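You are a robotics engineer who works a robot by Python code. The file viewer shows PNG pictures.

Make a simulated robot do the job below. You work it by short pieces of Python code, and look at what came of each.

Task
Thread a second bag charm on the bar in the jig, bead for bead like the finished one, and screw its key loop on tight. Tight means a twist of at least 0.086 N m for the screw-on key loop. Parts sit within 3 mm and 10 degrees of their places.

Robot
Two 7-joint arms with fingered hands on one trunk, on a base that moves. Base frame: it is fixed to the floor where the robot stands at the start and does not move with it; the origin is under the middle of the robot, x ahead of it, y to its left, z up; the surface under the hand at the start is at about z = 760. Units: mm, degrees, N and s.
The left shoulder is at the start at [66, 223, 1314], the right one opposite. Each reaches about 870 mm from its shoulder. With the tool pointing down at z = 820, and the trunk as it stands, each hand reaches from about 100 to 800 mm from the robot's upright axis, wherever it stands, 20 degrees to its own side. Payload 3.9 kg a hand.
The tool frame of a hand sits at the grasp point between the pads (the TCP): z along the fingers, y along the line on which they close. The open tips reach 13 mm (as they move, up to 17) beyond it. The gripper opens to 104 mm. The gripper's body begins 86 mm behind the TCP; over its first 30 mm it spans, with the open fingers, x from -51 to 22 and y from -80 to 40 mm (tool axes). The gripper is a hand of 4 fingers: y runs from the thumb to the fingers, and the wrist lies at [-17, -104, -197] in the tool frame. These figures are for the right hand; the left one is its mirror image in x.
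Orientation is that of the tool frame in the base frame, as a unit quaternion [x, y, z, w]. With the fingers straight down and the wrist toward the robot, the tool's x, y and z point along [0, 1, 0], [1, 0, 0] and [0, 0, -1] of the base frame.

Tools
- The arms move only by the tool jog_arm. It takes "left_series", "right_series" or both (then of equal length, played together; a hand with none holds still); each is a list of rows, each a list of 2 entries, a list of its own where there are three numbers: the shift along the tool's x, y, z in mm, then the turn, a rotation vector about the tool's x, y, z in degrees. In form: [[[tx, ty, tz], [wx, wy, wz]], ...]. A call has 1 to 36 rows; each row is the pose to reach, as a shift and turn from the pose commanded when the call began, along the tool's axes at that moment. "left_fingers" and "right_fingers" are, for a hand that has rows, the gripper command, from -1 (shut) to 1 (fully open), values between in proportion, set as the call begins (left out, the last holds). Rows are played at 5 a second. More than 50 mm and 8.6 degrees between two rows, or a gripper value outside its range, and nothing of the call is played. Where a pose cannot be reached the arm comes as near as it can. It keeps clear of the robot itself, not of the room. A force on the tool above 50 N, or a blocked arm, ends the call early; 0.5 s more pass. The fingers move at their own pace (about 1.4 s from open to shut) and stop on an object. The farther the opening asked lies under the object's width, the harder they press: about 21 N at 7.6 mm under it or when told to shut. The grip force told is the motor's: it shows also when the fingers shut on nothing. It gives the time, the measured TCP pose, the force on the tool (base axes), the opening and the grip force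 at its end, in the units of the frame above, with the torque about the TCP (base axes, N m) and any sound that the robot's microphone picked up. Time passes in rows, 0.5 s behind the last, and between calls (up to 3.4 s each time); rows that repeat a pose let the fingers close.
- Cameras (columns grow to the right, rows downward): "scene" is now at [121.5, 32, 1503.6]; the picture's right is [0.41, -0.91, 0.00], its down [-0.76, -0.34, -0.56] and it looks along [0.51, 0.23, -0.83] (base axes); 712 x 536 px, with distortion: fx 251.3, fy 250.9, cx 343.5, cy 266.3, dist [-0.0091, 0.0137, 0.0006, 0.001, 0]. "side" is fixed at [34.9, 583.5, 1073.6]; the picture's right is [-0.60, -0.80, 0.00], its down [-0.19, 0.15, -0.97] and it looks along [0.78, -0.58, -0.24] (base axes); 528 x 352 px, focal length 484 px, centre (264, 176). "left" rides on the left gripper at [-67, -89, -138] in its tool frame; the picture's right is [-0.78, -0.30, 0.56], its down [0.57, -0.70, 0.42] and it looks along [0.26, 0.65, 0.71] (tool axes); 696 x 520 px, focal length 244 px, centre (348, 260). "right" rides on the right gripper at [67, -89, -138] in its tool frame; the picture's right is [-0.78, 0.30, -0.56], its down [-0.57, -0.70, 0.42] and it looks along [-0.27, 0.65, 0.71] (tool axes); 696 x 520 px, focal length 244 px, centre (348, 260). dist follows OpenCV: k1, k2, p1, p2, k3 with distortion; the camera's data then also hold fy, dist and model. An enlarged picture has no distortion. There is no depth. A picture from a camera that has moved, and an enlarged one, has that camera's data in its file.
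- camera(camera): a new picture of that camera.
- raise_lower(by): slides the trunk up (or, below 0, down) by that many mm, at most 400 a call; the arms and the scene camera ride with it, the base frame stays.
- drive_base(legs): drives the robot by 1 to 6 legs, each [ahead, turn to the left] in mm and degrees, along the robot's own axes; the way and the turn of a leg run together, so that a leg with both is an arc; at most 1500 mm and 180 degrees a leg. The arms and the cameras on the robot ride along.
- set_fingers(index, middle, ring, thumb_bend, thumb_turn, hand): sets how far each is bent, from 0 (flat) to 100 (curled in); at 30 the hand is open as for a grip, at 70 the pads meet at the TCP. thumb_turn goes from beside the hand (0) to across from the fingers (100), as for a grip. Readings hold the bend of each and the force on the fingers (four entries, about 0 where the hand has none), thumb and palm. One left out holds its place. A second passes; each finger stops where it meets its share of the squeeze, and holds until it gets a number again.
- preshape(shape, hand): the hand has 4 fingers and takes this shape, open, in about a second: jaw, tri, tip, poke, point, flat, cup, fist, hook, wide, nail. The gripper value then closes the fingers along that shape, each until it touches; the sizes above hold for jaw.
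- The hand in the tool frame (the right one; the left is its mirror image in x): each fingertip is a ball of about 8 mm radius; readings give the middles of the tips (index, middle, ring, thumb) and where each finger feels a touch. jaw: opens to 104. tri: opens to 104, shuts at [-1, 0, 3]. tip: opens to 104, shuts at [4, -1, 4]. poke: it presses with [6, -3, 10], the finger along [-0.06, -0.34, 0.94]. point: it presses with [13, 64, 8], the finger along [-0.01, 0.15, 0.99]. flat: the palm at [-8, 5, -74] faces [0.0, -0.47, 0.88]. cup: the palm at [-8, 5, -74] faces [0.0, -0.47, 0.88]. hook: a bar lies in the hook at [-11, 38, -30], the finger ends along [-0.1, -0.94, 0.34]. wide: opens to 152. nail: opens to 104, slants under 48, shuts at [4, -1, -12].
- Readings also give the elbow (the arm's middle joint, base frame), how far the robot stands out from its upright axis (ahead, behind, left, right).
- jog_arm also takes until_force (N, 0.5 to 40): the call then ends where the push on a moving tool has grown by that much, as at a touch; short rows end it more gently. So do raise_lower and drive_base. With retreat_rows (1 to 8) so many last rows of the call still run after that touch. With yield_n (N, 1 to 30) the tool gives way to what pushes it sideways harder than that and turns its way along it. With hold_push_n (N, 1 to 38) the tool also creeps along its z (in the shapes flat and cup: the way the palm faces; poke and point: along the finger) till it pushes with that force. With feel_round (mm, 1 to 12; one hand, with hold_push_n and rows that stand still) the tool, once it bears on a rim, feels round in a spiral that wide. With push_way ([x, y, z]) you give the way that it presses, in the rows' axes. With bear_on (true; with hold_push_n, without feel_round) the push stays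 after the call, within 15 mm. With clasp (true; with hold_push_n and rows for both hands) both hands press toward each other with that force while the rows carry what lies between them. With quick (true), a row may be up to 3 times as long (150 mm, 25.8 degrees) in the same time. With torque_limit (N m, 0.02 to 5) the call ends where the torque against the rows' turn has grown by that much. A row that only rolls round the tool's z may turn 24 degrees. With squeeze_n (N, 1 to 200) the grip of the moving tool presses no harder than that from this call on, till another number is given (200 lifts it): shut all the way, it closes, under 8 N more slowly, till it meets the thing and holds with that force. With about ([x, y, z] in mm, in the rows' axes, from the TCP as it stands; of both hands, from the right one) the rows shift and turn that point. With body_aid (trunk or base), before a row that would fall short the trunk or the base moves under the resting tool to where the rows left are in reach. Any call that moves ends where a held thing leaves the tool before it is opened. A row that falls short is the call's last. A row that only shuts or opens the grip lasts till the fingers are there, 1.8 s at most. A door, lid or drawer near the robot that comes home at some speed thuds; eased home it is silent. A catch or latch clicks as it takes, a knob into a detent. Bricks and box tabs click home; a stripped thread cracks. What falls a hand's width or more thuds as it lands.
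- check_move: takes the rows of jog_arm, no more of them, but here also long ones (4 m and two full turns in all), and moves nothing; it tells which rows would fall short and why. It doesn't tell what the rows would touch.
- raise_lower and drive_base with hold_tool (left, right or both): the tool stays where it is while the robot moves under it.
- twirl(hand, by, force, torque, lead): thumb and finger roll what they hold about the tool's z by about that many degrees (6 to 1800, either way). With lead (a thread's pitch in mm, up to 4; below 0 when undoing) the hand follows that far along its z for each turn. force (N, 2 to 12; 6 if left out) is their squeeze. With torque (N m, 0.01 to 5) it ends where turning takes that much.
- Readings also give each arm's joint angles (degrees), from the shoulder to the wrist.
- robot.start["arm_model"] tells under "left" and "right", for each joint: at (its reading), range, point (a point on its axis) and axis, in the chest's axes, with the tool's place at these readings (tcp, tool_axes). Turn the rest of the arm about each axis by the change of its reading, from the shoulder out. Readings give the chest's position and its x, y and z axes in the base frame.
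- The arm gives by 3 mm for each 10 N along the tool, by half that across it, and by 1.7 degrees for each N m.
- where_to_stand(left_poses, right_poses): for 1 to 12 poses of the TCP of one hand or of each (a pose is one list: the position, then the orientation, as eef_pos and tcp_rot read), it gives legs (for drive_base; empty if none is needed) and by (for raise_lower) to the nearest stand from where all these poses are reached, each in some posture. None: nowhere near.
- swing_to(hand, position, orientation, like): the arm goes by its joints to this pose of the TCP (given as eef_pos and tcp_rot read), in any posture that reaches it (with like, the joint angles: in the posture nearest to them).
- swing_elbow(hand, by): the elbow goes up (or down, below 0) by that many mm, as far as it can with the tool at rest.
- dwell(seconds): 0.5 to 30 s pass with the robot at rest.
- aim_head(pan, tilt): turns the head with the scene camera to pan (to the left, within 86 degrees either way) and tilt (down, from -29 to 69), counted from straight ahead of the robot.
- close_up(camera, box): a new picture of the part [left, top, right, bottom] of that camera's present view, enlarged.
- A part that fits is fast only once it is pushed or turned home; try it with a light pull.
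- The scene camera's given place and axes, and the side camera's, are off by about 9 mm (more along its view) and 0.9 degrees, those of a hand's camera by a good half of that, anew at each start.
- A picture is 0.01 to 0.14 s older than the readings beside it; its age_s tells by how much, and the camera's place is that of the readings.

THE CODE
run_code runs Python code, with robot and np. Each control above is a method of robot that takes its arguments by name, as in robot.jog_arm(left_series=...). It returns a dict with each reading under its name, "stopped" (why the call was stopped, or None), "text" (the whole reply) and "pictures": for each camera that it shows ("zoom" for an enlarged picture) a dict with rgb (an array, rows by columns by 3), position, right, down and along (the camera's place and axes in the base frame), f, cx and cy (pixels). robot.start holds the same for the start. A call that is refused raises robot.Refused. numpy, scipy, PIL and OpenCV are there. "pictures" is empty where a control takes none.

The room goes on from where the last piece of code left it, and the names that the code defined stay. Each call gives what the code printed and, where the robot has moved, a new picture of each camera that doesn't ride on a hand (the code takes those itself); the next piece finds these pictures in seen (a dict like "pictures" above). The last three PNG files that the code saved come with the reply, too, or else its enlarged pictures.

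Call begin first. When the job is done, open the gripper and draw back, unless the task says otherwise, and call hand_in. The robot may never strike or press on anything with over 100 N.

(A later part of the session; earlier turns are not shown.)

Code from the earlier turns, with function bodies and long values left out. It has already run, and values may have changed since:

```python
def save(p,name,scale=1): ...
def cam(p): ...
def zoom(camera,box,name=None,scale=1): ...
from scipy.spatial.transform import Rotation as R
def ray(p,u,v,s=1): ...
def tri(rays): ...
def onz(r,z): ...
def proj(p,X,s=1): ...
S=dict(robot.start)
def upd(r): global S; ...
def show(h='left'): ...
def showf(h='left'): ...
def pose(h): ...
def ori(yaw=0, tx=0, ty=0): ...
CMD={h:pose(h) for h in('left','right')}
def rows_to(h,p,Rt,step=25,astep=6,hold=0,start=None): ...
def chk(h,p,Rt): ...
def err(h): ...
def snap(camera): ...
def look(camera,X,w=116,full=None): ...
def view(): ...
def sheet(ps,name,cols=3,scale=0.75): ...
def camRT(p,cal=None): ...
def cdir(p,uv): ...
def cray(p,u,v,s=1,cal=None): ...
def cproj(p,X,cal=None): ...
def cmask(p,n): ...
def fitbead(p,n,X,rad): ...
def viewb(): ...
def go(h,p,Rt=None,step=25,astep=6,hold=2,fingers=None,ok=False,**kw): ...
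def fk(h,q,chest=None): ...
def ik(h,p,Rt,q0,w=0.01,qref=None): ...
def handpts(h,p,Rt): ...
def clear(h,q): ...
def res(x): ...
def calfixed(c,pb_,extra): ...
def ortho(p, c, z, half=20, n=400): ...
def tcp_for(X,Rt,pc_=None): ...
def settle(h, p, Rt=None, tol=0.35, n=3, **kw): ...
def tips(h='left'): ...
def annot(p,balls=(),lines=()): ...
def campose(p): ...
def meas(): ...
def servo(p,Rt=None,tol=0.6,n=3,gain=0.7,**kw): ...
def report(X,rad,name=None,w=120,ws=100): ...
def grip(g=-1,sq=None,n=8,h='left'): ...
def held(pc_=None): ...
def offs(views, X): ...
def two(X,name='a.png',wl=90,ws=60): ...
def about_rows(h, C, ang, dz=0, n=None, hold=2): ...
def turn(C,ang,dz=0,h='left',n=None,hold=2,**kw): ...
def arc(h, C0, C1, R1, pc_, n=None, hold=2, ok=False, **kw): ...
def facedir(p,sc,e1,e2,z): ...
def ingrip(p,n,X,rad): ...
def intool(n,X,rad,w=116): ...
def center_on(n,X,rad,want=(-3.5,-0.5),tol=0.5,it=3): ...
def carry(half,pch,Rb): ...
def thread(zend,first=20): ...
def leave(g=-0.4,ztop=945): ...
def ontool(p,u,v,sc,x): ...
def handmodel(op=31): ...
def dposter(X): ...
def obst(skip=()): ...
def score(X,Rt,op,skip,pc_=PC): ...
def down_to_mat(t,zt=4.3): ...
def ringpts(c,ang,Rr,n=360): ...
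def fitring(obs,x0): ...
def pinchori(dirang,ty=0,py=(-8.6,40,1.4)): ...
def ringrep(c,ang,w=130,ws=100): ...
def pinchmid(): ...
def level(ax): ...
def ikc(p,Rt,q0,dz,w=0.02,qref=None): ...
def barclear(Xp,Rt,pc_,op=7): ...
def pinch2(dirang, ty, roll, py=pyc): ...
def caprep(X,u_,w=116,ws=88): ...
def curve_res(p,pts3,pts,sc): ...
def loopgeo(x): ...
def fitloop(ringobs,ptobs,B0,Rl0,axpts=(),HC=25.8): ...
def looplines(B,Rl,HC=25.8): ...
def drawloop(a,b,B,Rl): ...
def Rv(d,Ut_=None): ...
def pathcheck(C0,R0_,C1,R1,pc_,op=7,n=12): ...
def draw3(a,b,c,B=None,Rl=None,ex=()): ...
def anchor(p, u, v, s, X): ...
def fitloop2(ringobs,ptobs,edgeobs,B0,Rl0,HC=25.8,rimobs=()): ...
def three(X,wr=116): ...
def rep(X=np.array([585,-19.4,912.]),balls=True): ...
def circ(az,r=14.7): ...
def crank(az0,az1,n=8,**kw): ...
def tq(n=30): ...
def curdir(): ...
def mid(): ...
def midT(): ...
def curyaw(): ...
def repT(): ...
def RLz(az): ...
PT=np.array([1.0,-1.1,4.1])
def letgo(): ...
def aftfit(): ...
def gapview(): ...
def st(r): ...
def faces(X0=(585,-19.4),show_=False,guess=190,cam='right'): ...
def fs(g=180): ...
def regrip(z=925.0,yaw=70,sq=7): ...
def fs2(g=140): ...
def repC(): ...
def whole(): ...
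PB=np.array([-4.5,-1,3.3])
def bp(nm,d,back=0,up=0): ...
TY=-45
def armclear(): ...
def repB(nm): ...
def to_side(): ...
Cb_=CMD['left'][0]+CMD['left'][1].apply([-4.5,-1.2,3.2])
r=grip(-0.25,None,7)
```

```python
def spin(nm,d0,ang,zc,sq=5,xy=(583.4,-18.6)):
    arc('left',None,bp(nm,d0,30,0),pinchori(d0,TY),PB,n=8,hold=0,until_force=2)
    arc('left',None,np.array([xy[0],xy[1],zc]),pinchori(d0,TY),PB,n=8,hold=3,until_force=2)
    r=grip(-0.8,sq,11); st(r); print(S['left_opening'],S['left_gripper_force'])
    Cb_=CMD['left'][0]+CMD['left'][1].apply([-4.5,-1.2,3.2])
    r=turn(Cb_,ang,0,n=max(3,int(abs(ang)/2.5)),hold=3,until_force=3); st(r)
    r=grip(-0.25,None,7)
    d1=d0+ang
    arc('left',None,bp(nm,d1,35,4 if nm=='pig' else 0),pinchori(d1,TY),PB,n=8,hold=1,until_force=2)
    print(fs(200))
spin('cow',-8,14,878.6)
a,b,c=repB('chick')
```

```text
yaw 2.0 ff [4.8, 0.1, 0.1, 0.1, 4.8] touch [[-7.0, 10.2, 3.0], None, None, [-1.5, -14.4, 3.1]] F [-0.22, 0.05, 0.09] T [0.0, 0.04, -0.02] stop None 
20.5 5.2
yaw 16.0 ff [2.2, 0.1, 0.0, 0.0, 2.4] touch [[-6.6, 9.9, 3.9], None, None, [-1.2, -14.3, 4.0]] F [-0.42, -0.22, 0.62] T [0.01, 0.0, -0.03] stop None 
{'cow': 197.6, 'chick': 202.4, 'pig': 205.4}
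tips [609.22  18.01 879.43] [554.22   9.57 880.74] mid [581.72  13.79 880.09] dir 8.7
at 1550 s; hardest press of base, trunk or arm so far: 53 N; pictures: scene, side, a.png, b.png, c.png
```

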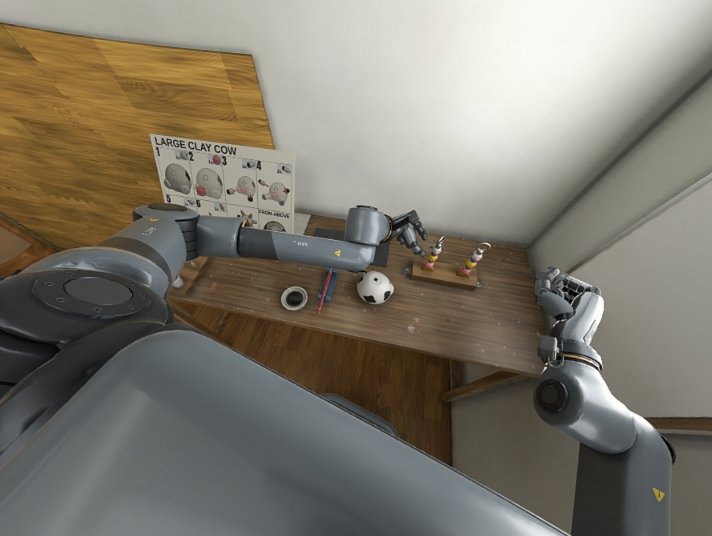

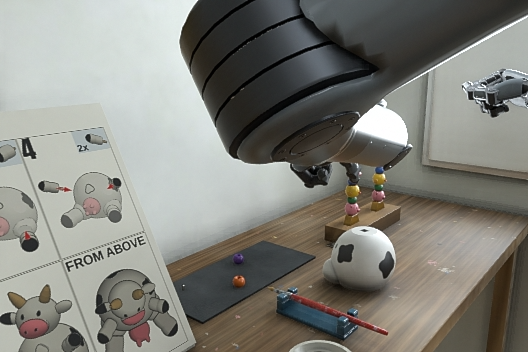

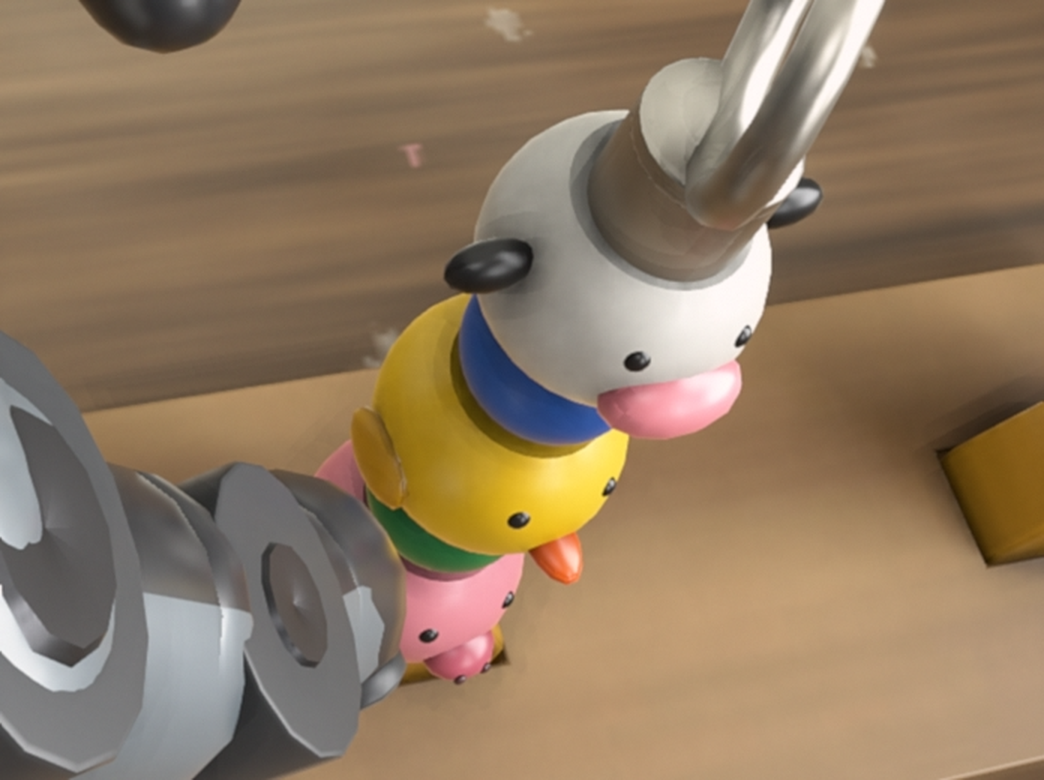

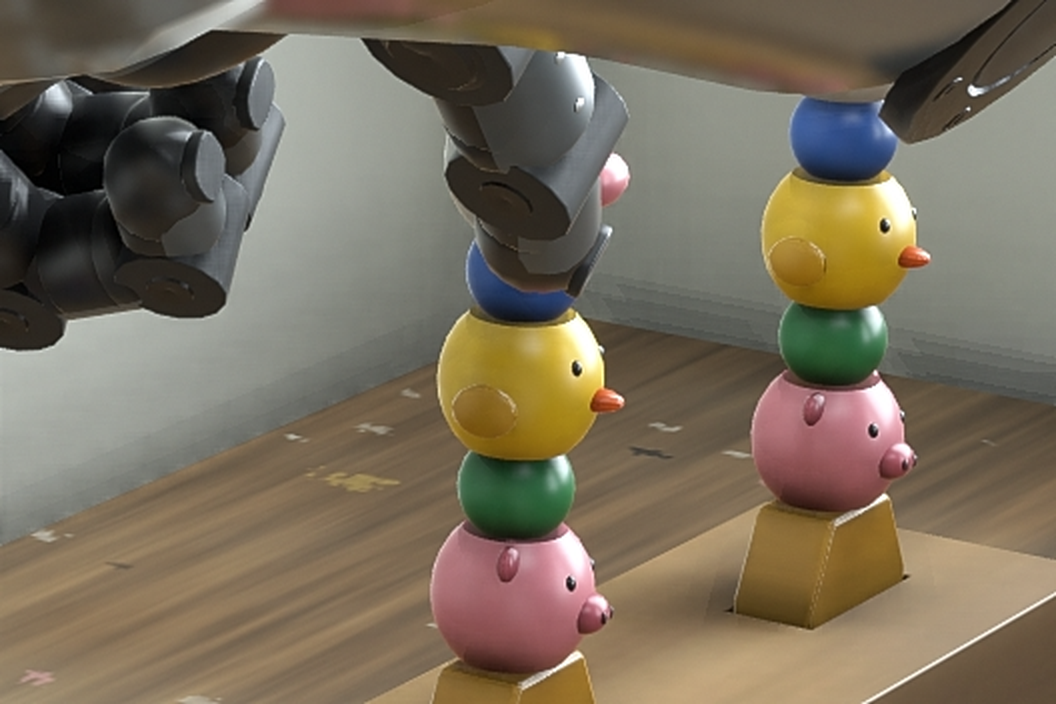

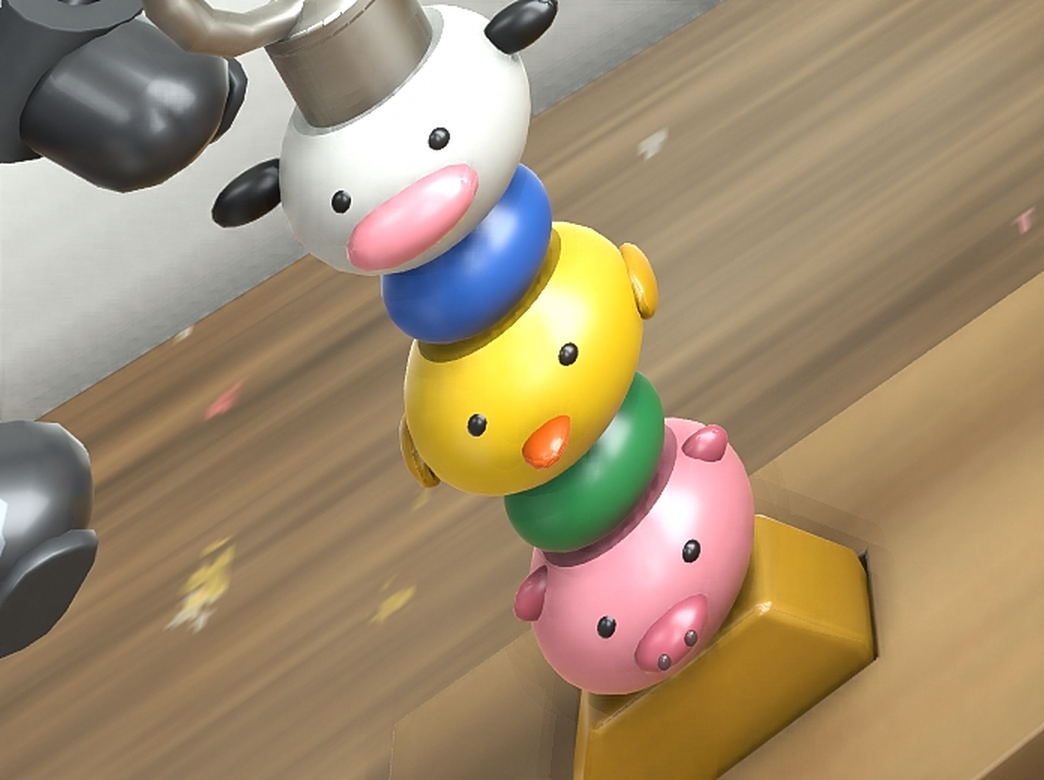

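```python
spin('cow',-4,10,878.6)
spin('chick',-8,20,846.0)
a,b,c=repB('chick')
```

```text
yaw 6.0 ff [4.6, 0.1, 0.0, 0.1, 4.8] touch [[-8.0, 9.9, 2.3], None, None, [-1.3, -14.1, 2.5]] F [-0.2, -0.09, 0.03] T [0.02, 0.0, 0.0] stop None 
21.9 5.0
yaw 16.0 ff [3.2, 0.0, 0.0, 0.0, 3.3] touch [[-8.5, 10.3, 2.2], None, None, [-3.0, -14.1, 3.6]] F [-0.02, 0.44, 0.1] T [-0.02, 0.05, -0.01] stop None 
{'cow': 202.7, 'chick': 204.6, 'pig': 206.0}
yaw 2.0 ff [4.9, 0.0, 0.0, 0.0, 4.7] touch [[-8.0, 8.0, 4.2], None, None, [-0.3, -13.3, 1.8]] F [0.07, 0.08, 0.08] T [0.05, -0.03, 0.04] stop None 
17.6 4.8
yaw 22.0 ff [5.0, 0.0, 0.0, 0.0, 5.3] touch [[-7.6, 8.4, 3.4], None, None, [-1.9, -13.4, 1.1]] F [0.43, 0.29, 0.27] T [-0.01, -0.03, -0.01] stop None 
{'cow': 217.4, 'chick': 218.9, 'pig': 211.6}
tips [605.18  20.27 845.64] [551.97   7.47 847.89] mid [578.58  13.87 846.76] dir 13.5
at 1578 s; hardest press of base, trunk or arm so far: 53 N; pictures: scene, side, a.png, b.png, c.png
```

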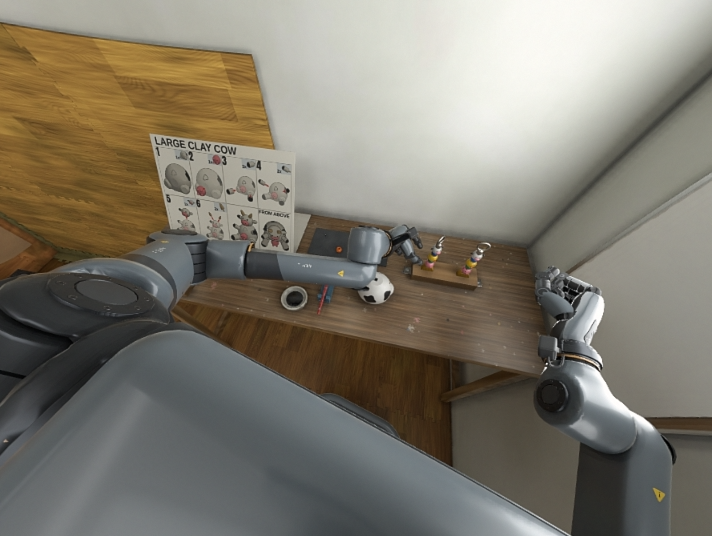

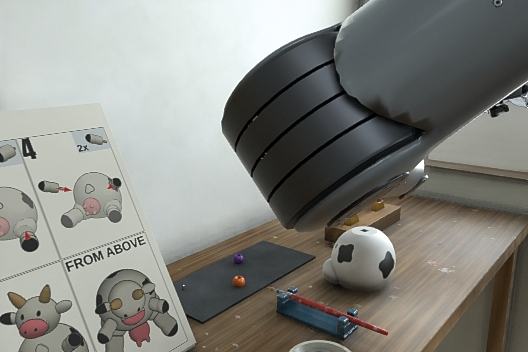

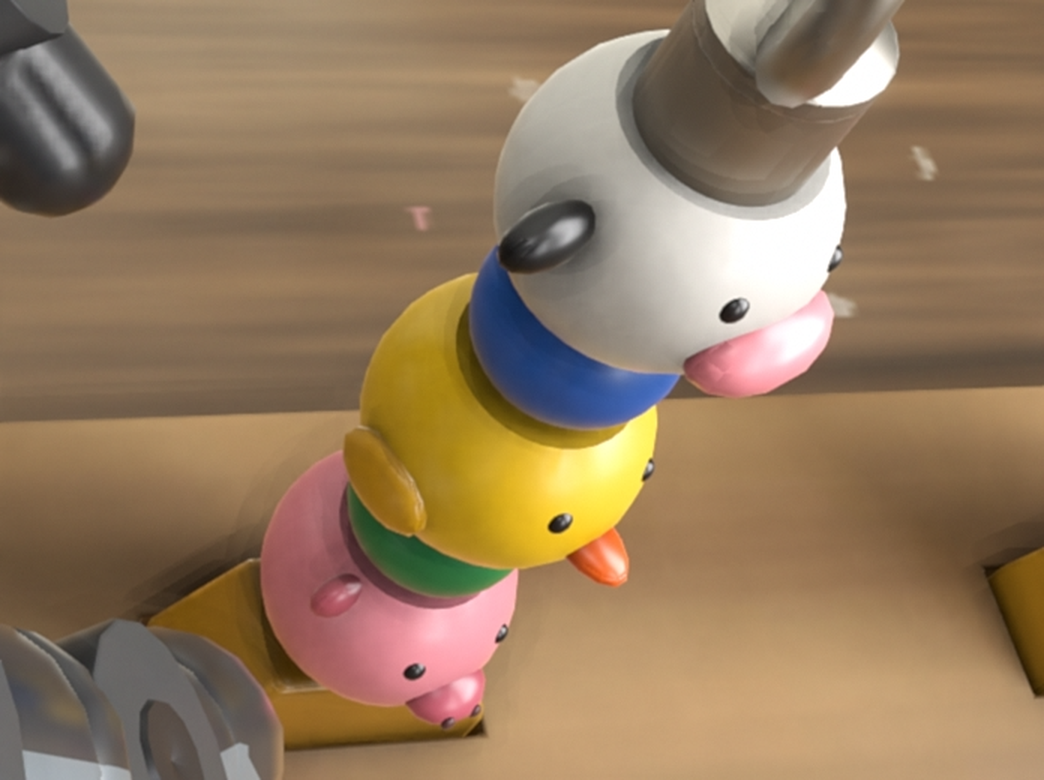

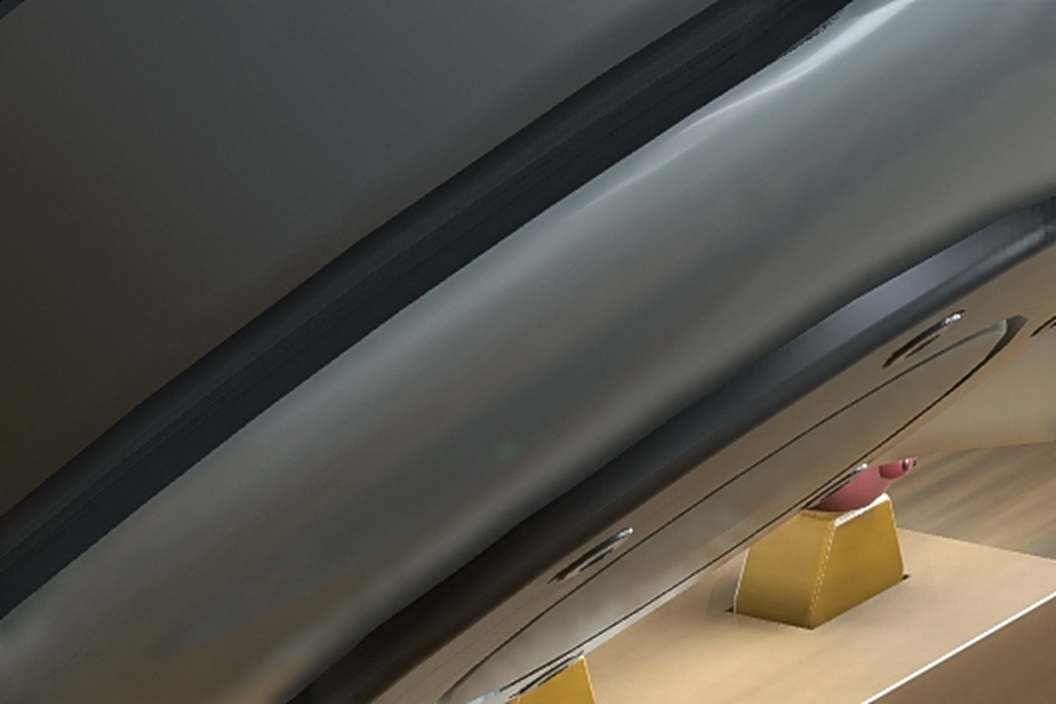

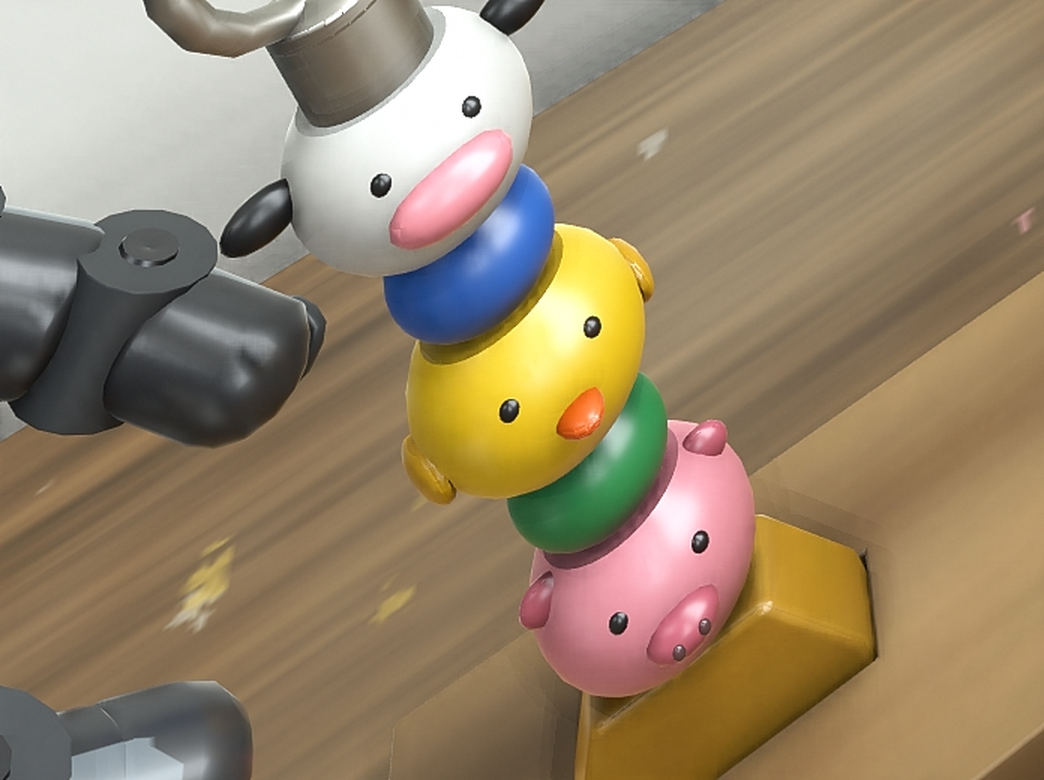

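```python
spin('chick',-8,17,846.4)
f=fs(215); an=-(f['pig']-194.5); print(an)
arc('left',None,bp('chick',-1,30,-10),pinchori(-1,TY),PB,n=6,hold=0,until_force=2)
spin('pig',-1,max(an,-24),813.0,sq=4.5,xy=(583.6,-18.6)); armclear()
a,b,c=repB('chick')
```

```text
yaw 2.0 ff [4.3, 0.1, 0.1, 0.0, 4.1] touch [[-6.6, 9.2, 4.3], None, None, [-2.8, -14.2, 3.1]] F [-0.16, 0.0, -0.07] T [-0.01, 0.01, 0.0] stop None 
20.7 4.5
yaw 19.0 ff [3.5, 0.1, 0.1, 0.0, 4.1] touch [[-8.3, 9.7, 5.2], None, None, [-2.2, -13.4, 2.9]] F [-0.36, -0.11, 0.61] T [0.0, 0.01, -0.02] stop None 
{'cow': 224.8, 'chick': 227.9, 'pig': 212.5}
-18.0
yaw 9.0 ff [4.4, 0.0, 0.0, 0.0, 4.5] touch [[-7.7, 9.1, 3.7], None, None, [-2.1, -12.4, 2.2]] F [-0.16, -0.08, 0.11] T [0.01, -0.01, 0.01] stop None 
17.5 4.5
yaw -9.0 ff [4.1, 0.0, 0.1, 0.0, 4.3] touch [[-7.8, 7.5, 4.8], None, None, [-1.1, -13.7, 2.3]] F [-0.23, -0.15, 0.0] T [0.01, 0.0, 0.03] stop None 
{'cow': 207.2, 'chick': 208.1, 'pig': 192.1}
elbow [ 317.5  382.5 1137.3] wrist [536. 181. 956.] poster 128 ball 91 q [62.5, 49.9, -97.6, 89.6, 44.6, -3.7, 97.1]
tips [623.12   3.89 816.16] [570.21  20.62 818.34] mid [596.67  12.25 817.25] dir -17.6
at 1608 s; hardest press of base, trunk or arm so far: 53 N; pictures: scene, side, a.png, b.png, c.png
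```

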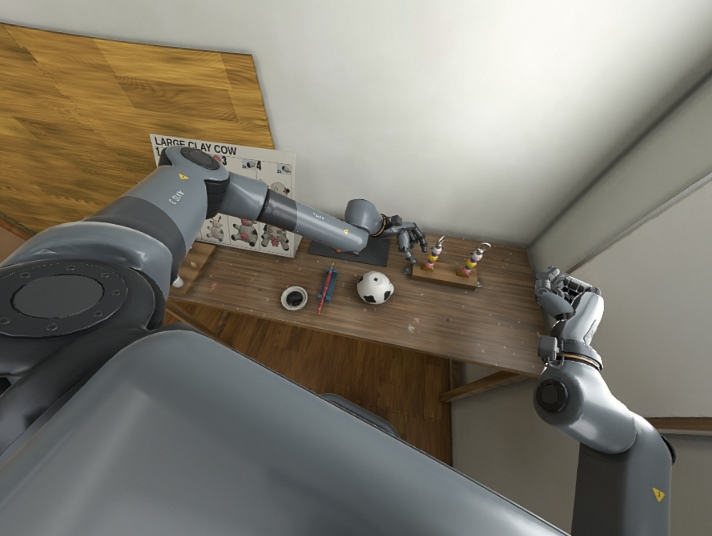

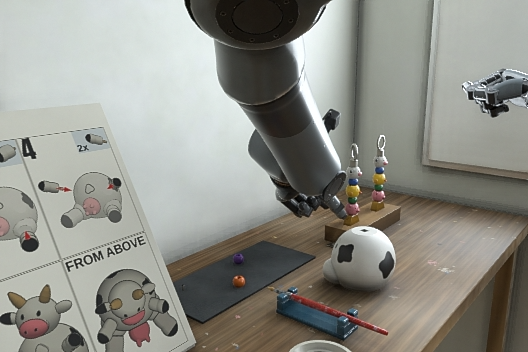

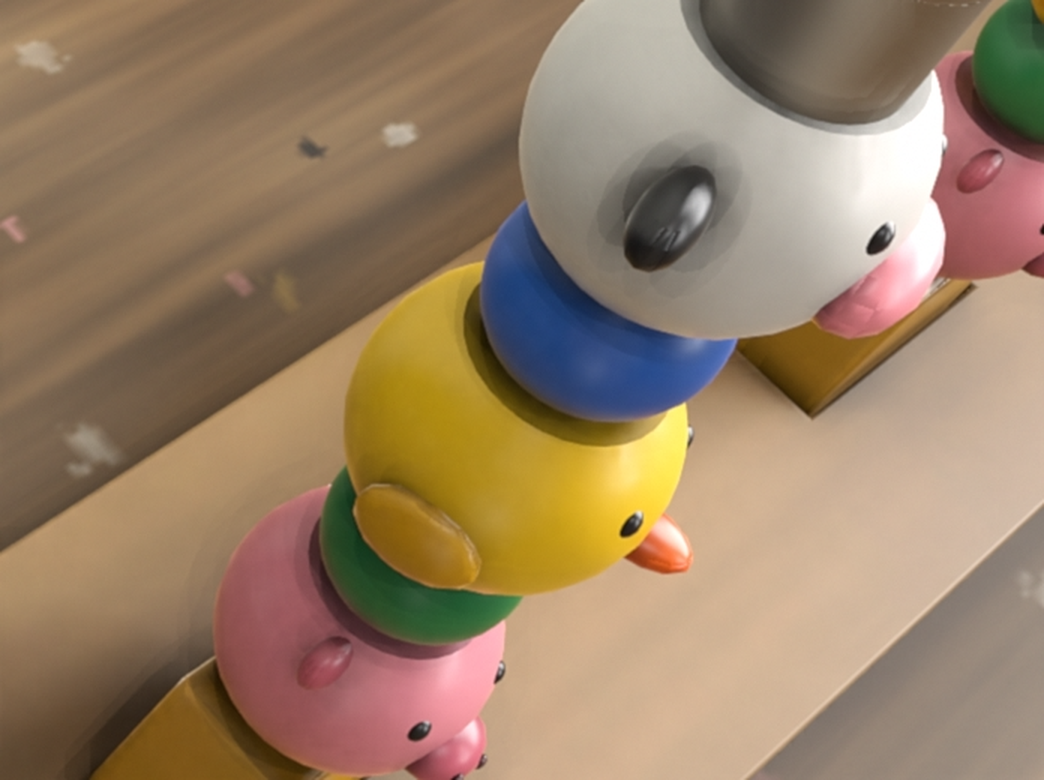

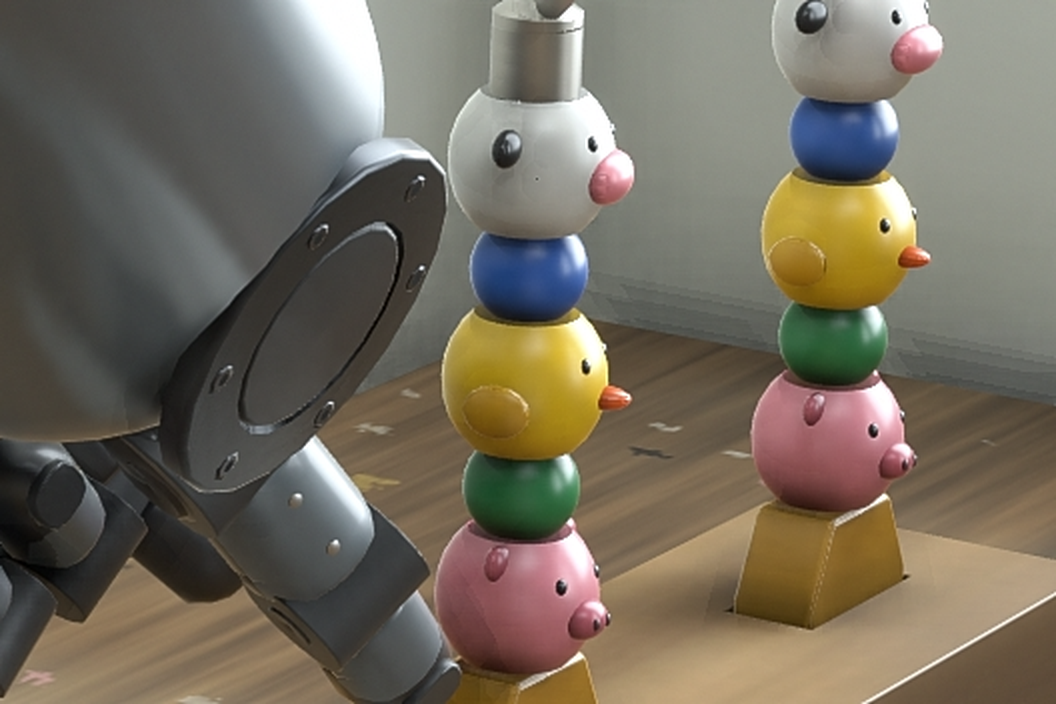

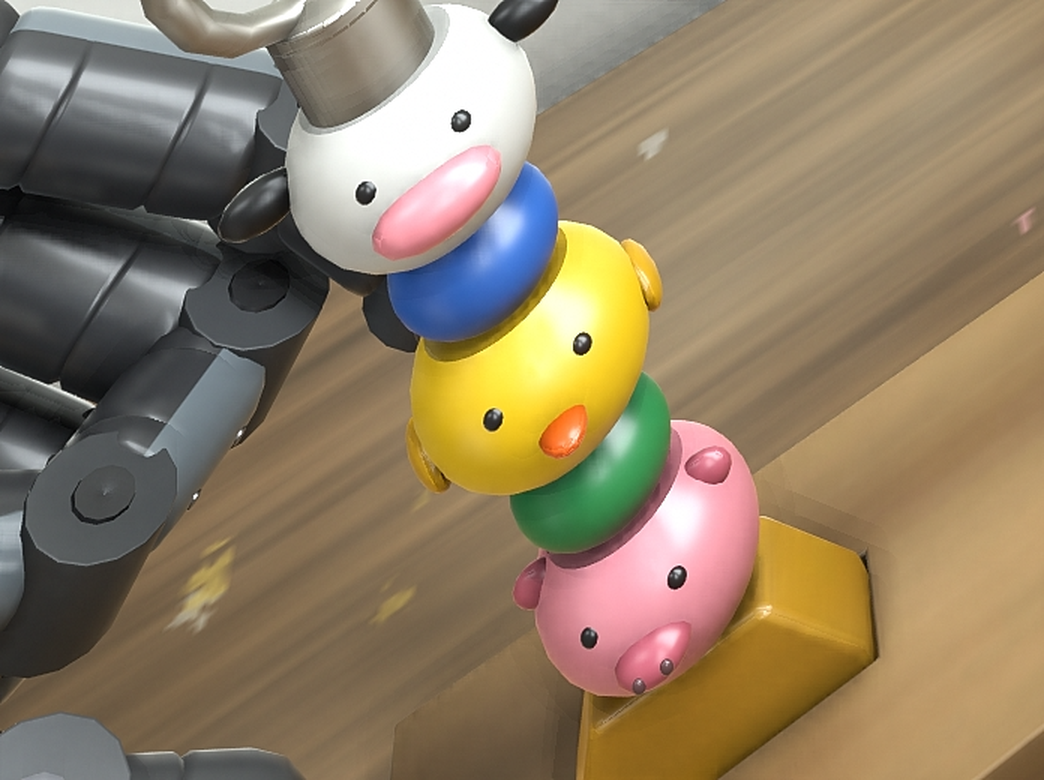

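```python
def to_top():
    d=-12
    arc('left',None,bp('cow',d,60,30),pinchori(d,TY),PB,n=12,hold=0,until_force=3)
    arc('left',None,bp('cow',d,55,85),ori(-15),PB,n=16,hold=1,until_force=3)
    r=upd(robot.preshape(shape='tri',hand='left')); r=grip(-0.65,None,7)
    r=upd(robot.swing_elbow(hand='left',by=-90)); armclear()
to_top()
a,b,c=repT(); 
arc('left',None,np.array([584.3,-20.2,950]),ori(64),PT,n=18,hold=1); armclear()
arc('left',None,np.array([583.6,-20.2,923.3]),ori(64),PT,n=8,hold=3,until_force=1.5); show()
r=grip(-1,10,12); st(r)
r=go('left',CMD['left'][0]+[0,0,-0.8],step=0.5,hold=3); st(r)
print(fs(200))
a,b,c=repT()
```

```text
elbow [ 327.   383.7 1206.3] wrist [ 504.   81. 1166.] poster 242 ball 267 q [73.7, 54.5, -80.5, 112.4, 47.3, -61.3, 71.0]
tips [612.89  26.16 963.91] [617.52  43.45 963.87] [580.36  42.34 965.31] centre [597.58  38.96 964.1 ] yaw -15.0 rshift [ 0.8 -0.9 -0.1]
elbow [ 378.7  205.9 1211.4] wrist [ 526. -106. 1151.] poster 295 ball 280 q [87.1, 20.4, -86.3, 83.5, 67.8, -106.2, 143.0]
left pos [586.0, -20.5, 928.3] q [0.227, 0.974, 0.0, 0.0] F [0.3, 0.7, -0.5] T [-0.05, 0.0, 0.03] open 18.2 gf 0.0 stopped None
yaw 64.0 ff [6.1, 2.4, 0.0, 0.1, 8.2] touch [[-8.4, -0.4, 5.3], [11.6, 1.7, 3.3], None, [-1.1, -4.2, 1.1]] F [0.02, 0.15, 0.06] T [0.03, 0.0, -0.01] stop None 
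yaw 64.0 ff [6.5, 2.5, 0.0, 0.0, 8.6] touch [[-7.8, -0.5, 4.4], [11.4, -0.4, 3.8], None, [-0.7, -4.1, 1.7]] F [-0.01, 0.77, 0.9] T [0.04, -0.01, 0.02] stop None 
{'cow': 206.9, 'chick': 207.9, 'pig': 191.9}
tips [595.16 -19.54 923.75] [580.47  -8.85 924.53] [582.2  -29.32 925.05] centre [585.55 -20.94 923.85] yaw 64.0 rshift [ 1.1 -1.  -0.2]
at 1632 s; hardest press of base, trunk or arm so far: 53 N; pictures: scene, side, a.png, b.png, c.png
```

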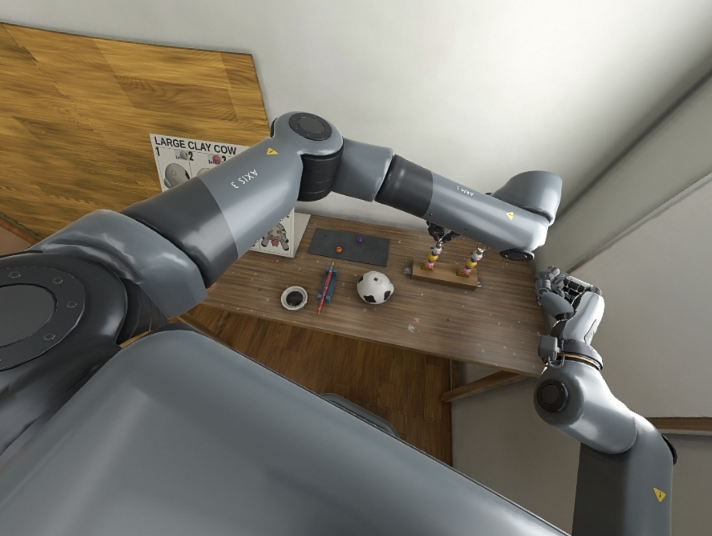

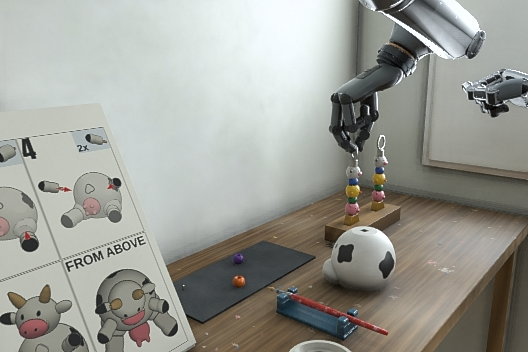

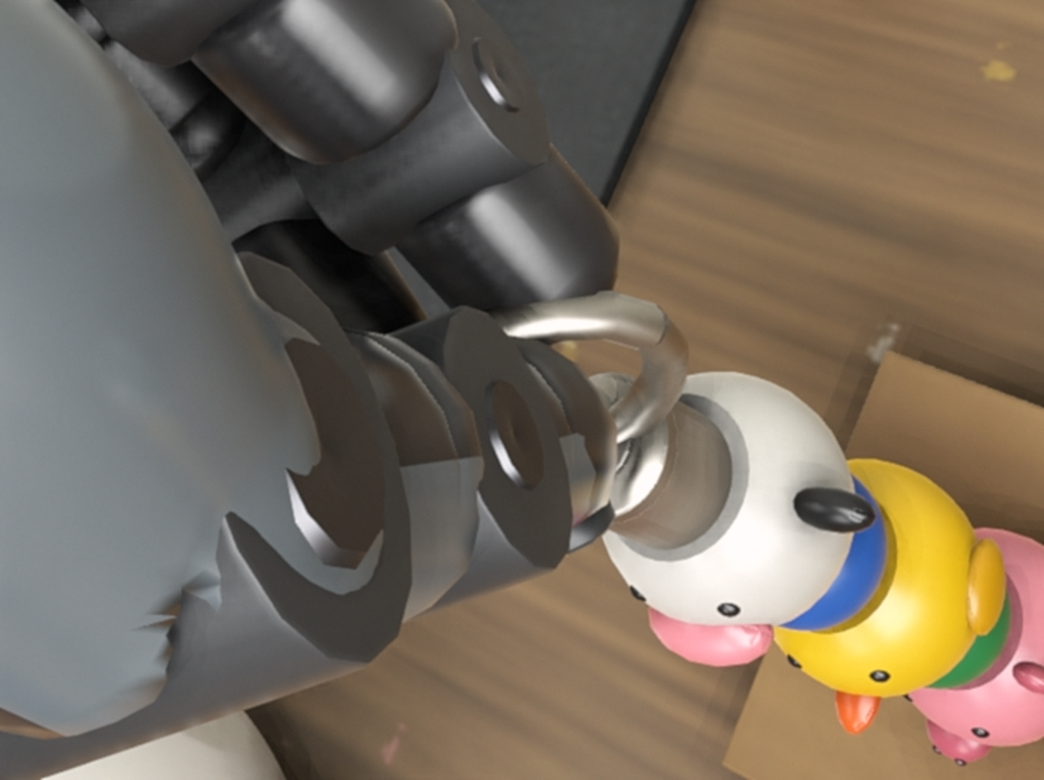

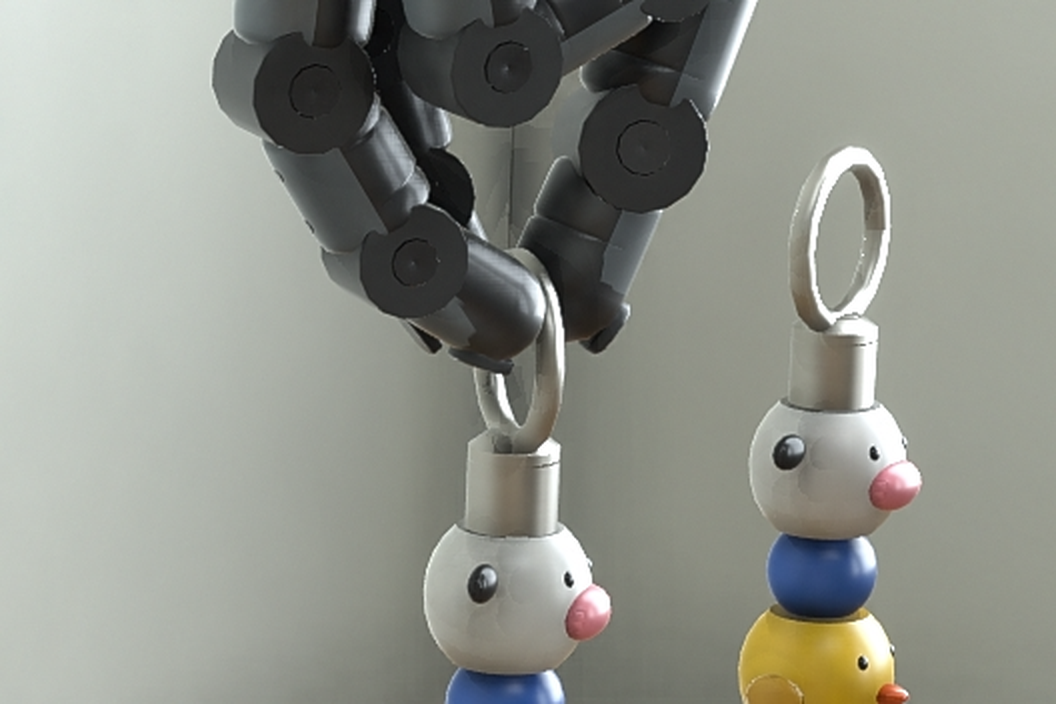

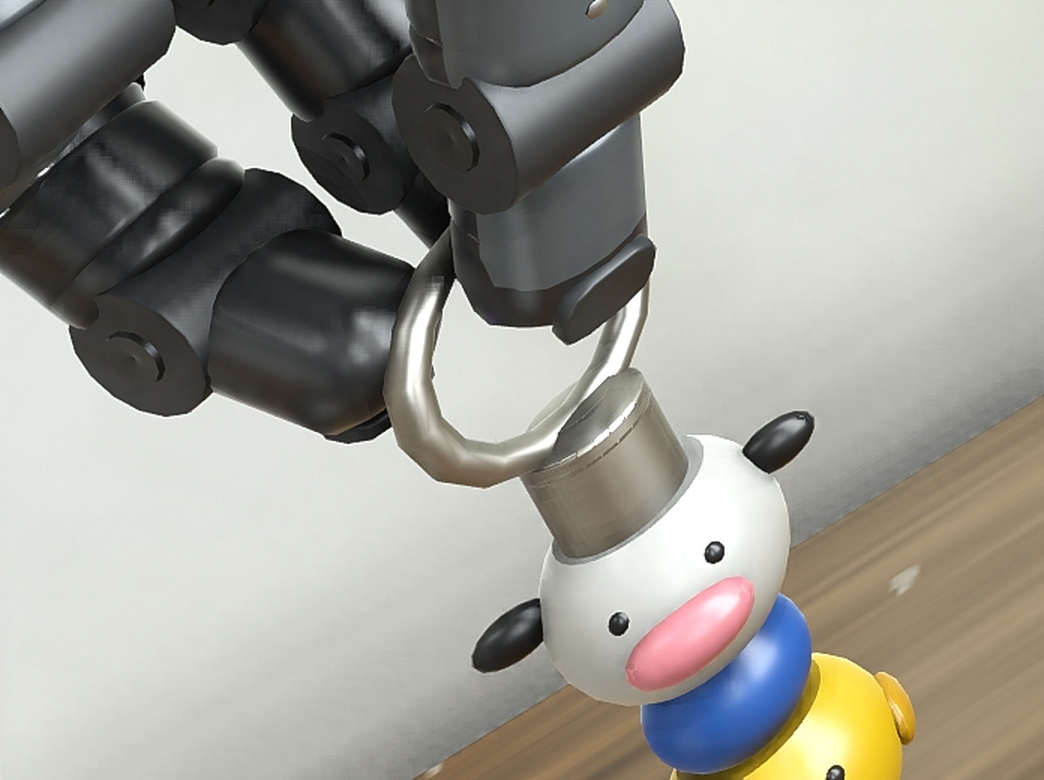

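```python
Cc=midT()
r=turn(Cc,-174,-0.39,n=23,hold=1,torque_limit=0.09); st(r)
print(fs(200)); 
a,b,c=repT()
```

```text
yaw -110.0 ff [4.8, 1.0, 0.1, 0.1, 5.9] touch [[-9.1, 0.0, 3.2], [10.3, 0.5, 3.8], None, [-0.9, -3.6, -1.2]] F None T [-0.06, 0.0, 0.05] stop None 
{'cow': 201.6, 'chick': 203.5, 'pig': 189.9}
tips [575.23 -23.72 921.81] [591.77 -30.92 922.58] [584.89 -13.29 922.82] centre [584.55 -20.62 922.06] yaw -110.0 rshift [ 1.  -0.9 -0.1]
at 1637 s; hardest press of base, trunk or arm so far: 53 N; pictures: scene, side, a.png, b.png, c.png
```

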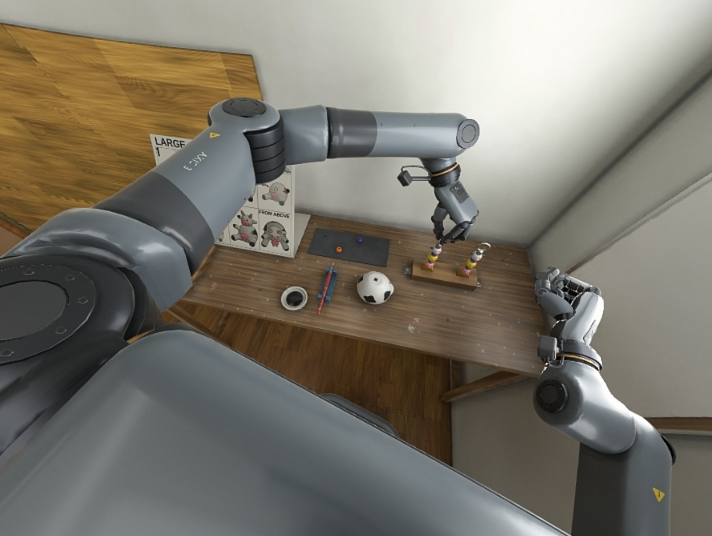

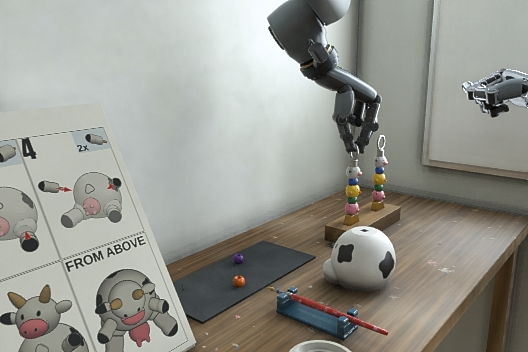

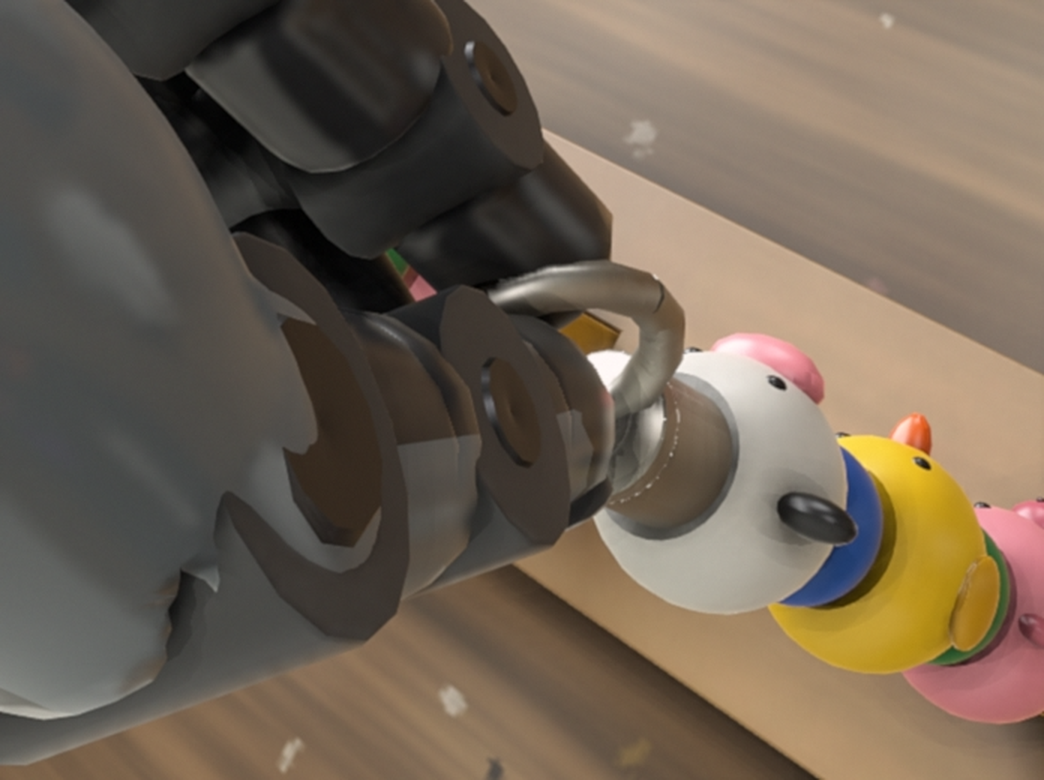

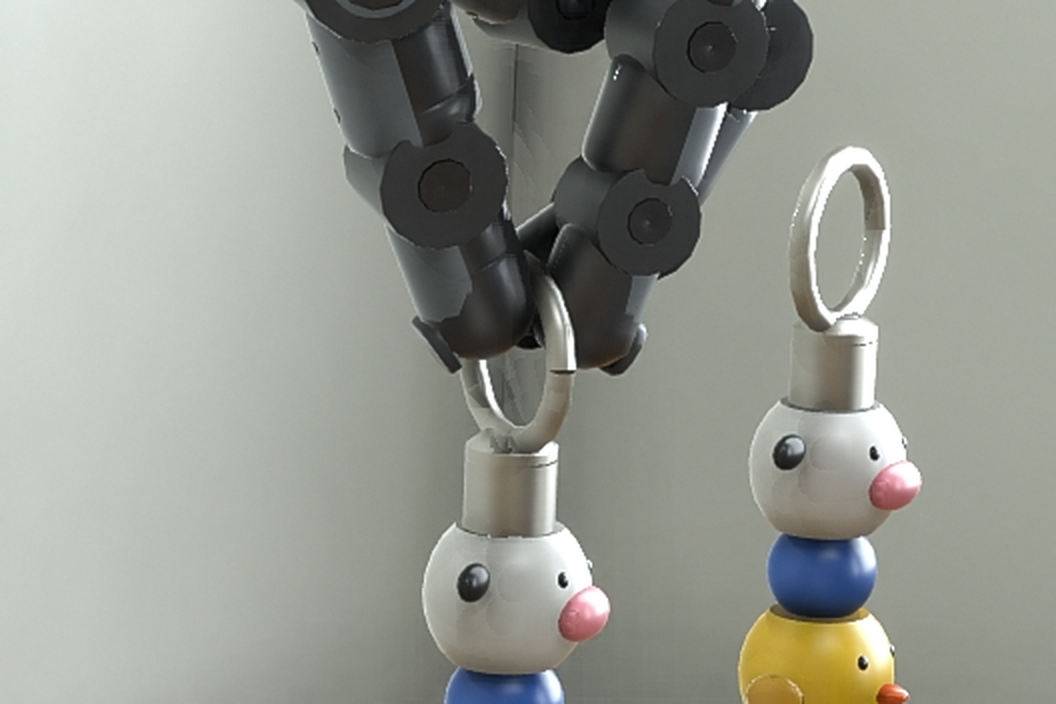

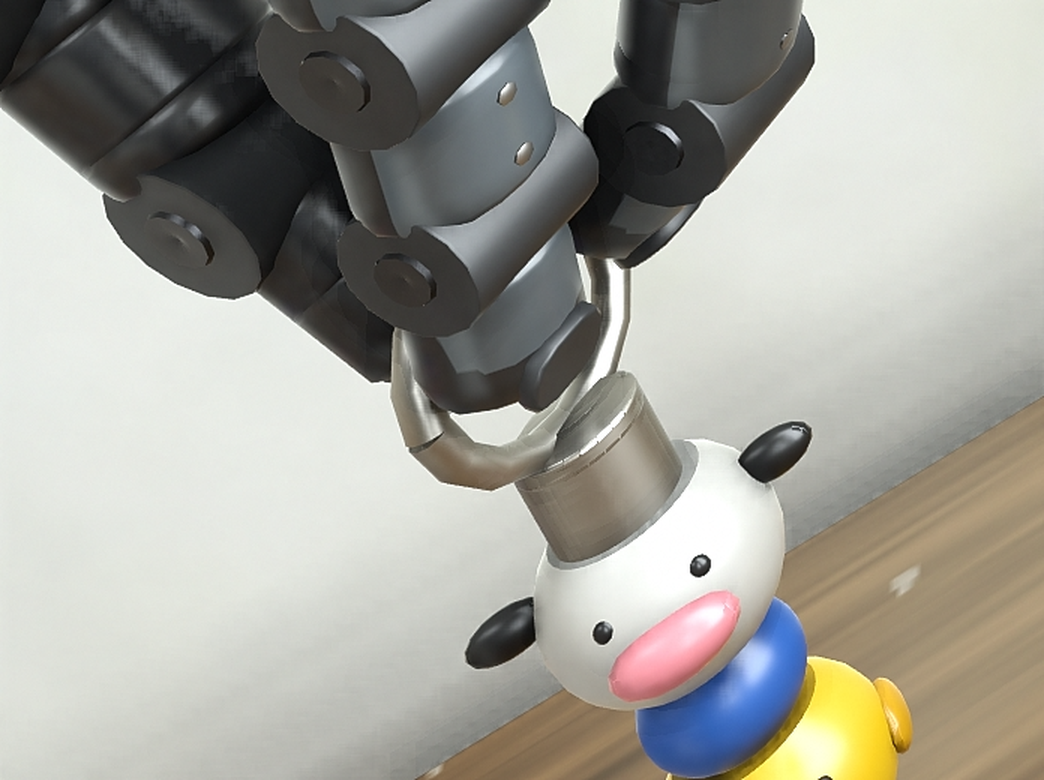

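```python
def turnlist(C,angs,pitch=0.8,hold=1,**kw):
    p0,r0=CMD['left']; rows=[]
    for an in angs:
        Rz=R.from_euler('z',an,degrees=True); rt=Rz*r0; p=C+Rz.apply(p0-C)+[0,0,pitch*an/360]
        rows.append([r0.inv().apply(p-p0).tolist(),np.degrees((r0.inv()*rt).as_rotvec()).tolist()])
    r=upd(robot.jog_arm(left_series=rows+[rows[-1]]*hold,**kw)); pm,rm=pose('left')
    if r['stopped'] is None and np.linalg.norm(pm-p)<6: CMD['left']=(p,rt)
    else: CMD['left']=(pm,rm); print('!! stopped/short',r['stopped'],pm,p)
    return r
letgo(); print(fs(200))
arc('left',None,np.array([584.5,-20.0,950]),ori(-20),PT,n=14,hold=0)
r=upd(robot.swing_elbow(hand='left',by=-60))
arc('left',None,np.array([583.8,-20.2,950]),ori(70),PT,n=14,hold=1)
arc('left',None,np.array([583.4,-19.8,923.0]),ori(70),PT,n=8,hold=3,until_force=1.5); show()
r=grip(-1,14,12); st(r)
r=go('left',CMD['left'][0]+[0,0,-0.6],step=0.6,hold=3); st(r)
print(fs(200))
a,b,c=repT()
```

```text
left tri open 18.6 bend [63.0, 63.0, 95.0, 63.0, 100.0] tips [[-7.7, 16.6, 4.3], [11.0, 17.7, 3.8], [29.8, -7.2, -54.7], [-0.6, -18.3, 3.0]] ff [0.1, 0.0, 0.1, 0.0, 0.0, 0.0]
{'cow': 201.4, 'chick': 203.6, 'pig': 190.4}
left pos [585.9, -20.4, 926.9] q [0.172, 0.985, -0.001, -0.002] F [-1.1, -0.3, 0.3] T [-0.01, 0.0, -0.02] open 18.6 gf 0.1 stopped None
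yaw 70.0 ff [6.6, 5.0, 0.2, 0.0, 11.6] touch [[-8.3, 2.2, 3.9], [10.6, 0.9, 2.7], None, [0.1, -3.0, 0.1]] F [0.16, 0.32, 0.06] T [0.03, 0.0, 0.02] stop None 
yaw 70.0 ff [7.3, 5.1, 0.0, 0.0, 12.3] touch [[-8.4, 1.4, 2.5], [11.2, 0.4, 2.3], None, [-0.5, -2.3, -0.7]] F [-0.23, -0.19, -0.3] T [0.07, -0.01, 0.0] stop None 
{'cow': 202.0, 'chick': 204.1, 'pig': 191.2}
tips [594.88 -15.59 923.14] [578.48 -10.96 922.8 ] [584.25 -26.54 923.88] centre [585.09 -20.36 922.17] yaw 70.0 rshift [ 1.1 -1.  -0.2]
at 1656 s; hardest press of base, trunk or arm so far: 53 N; pictures: scene, side, a.png, b.png, c.png
```

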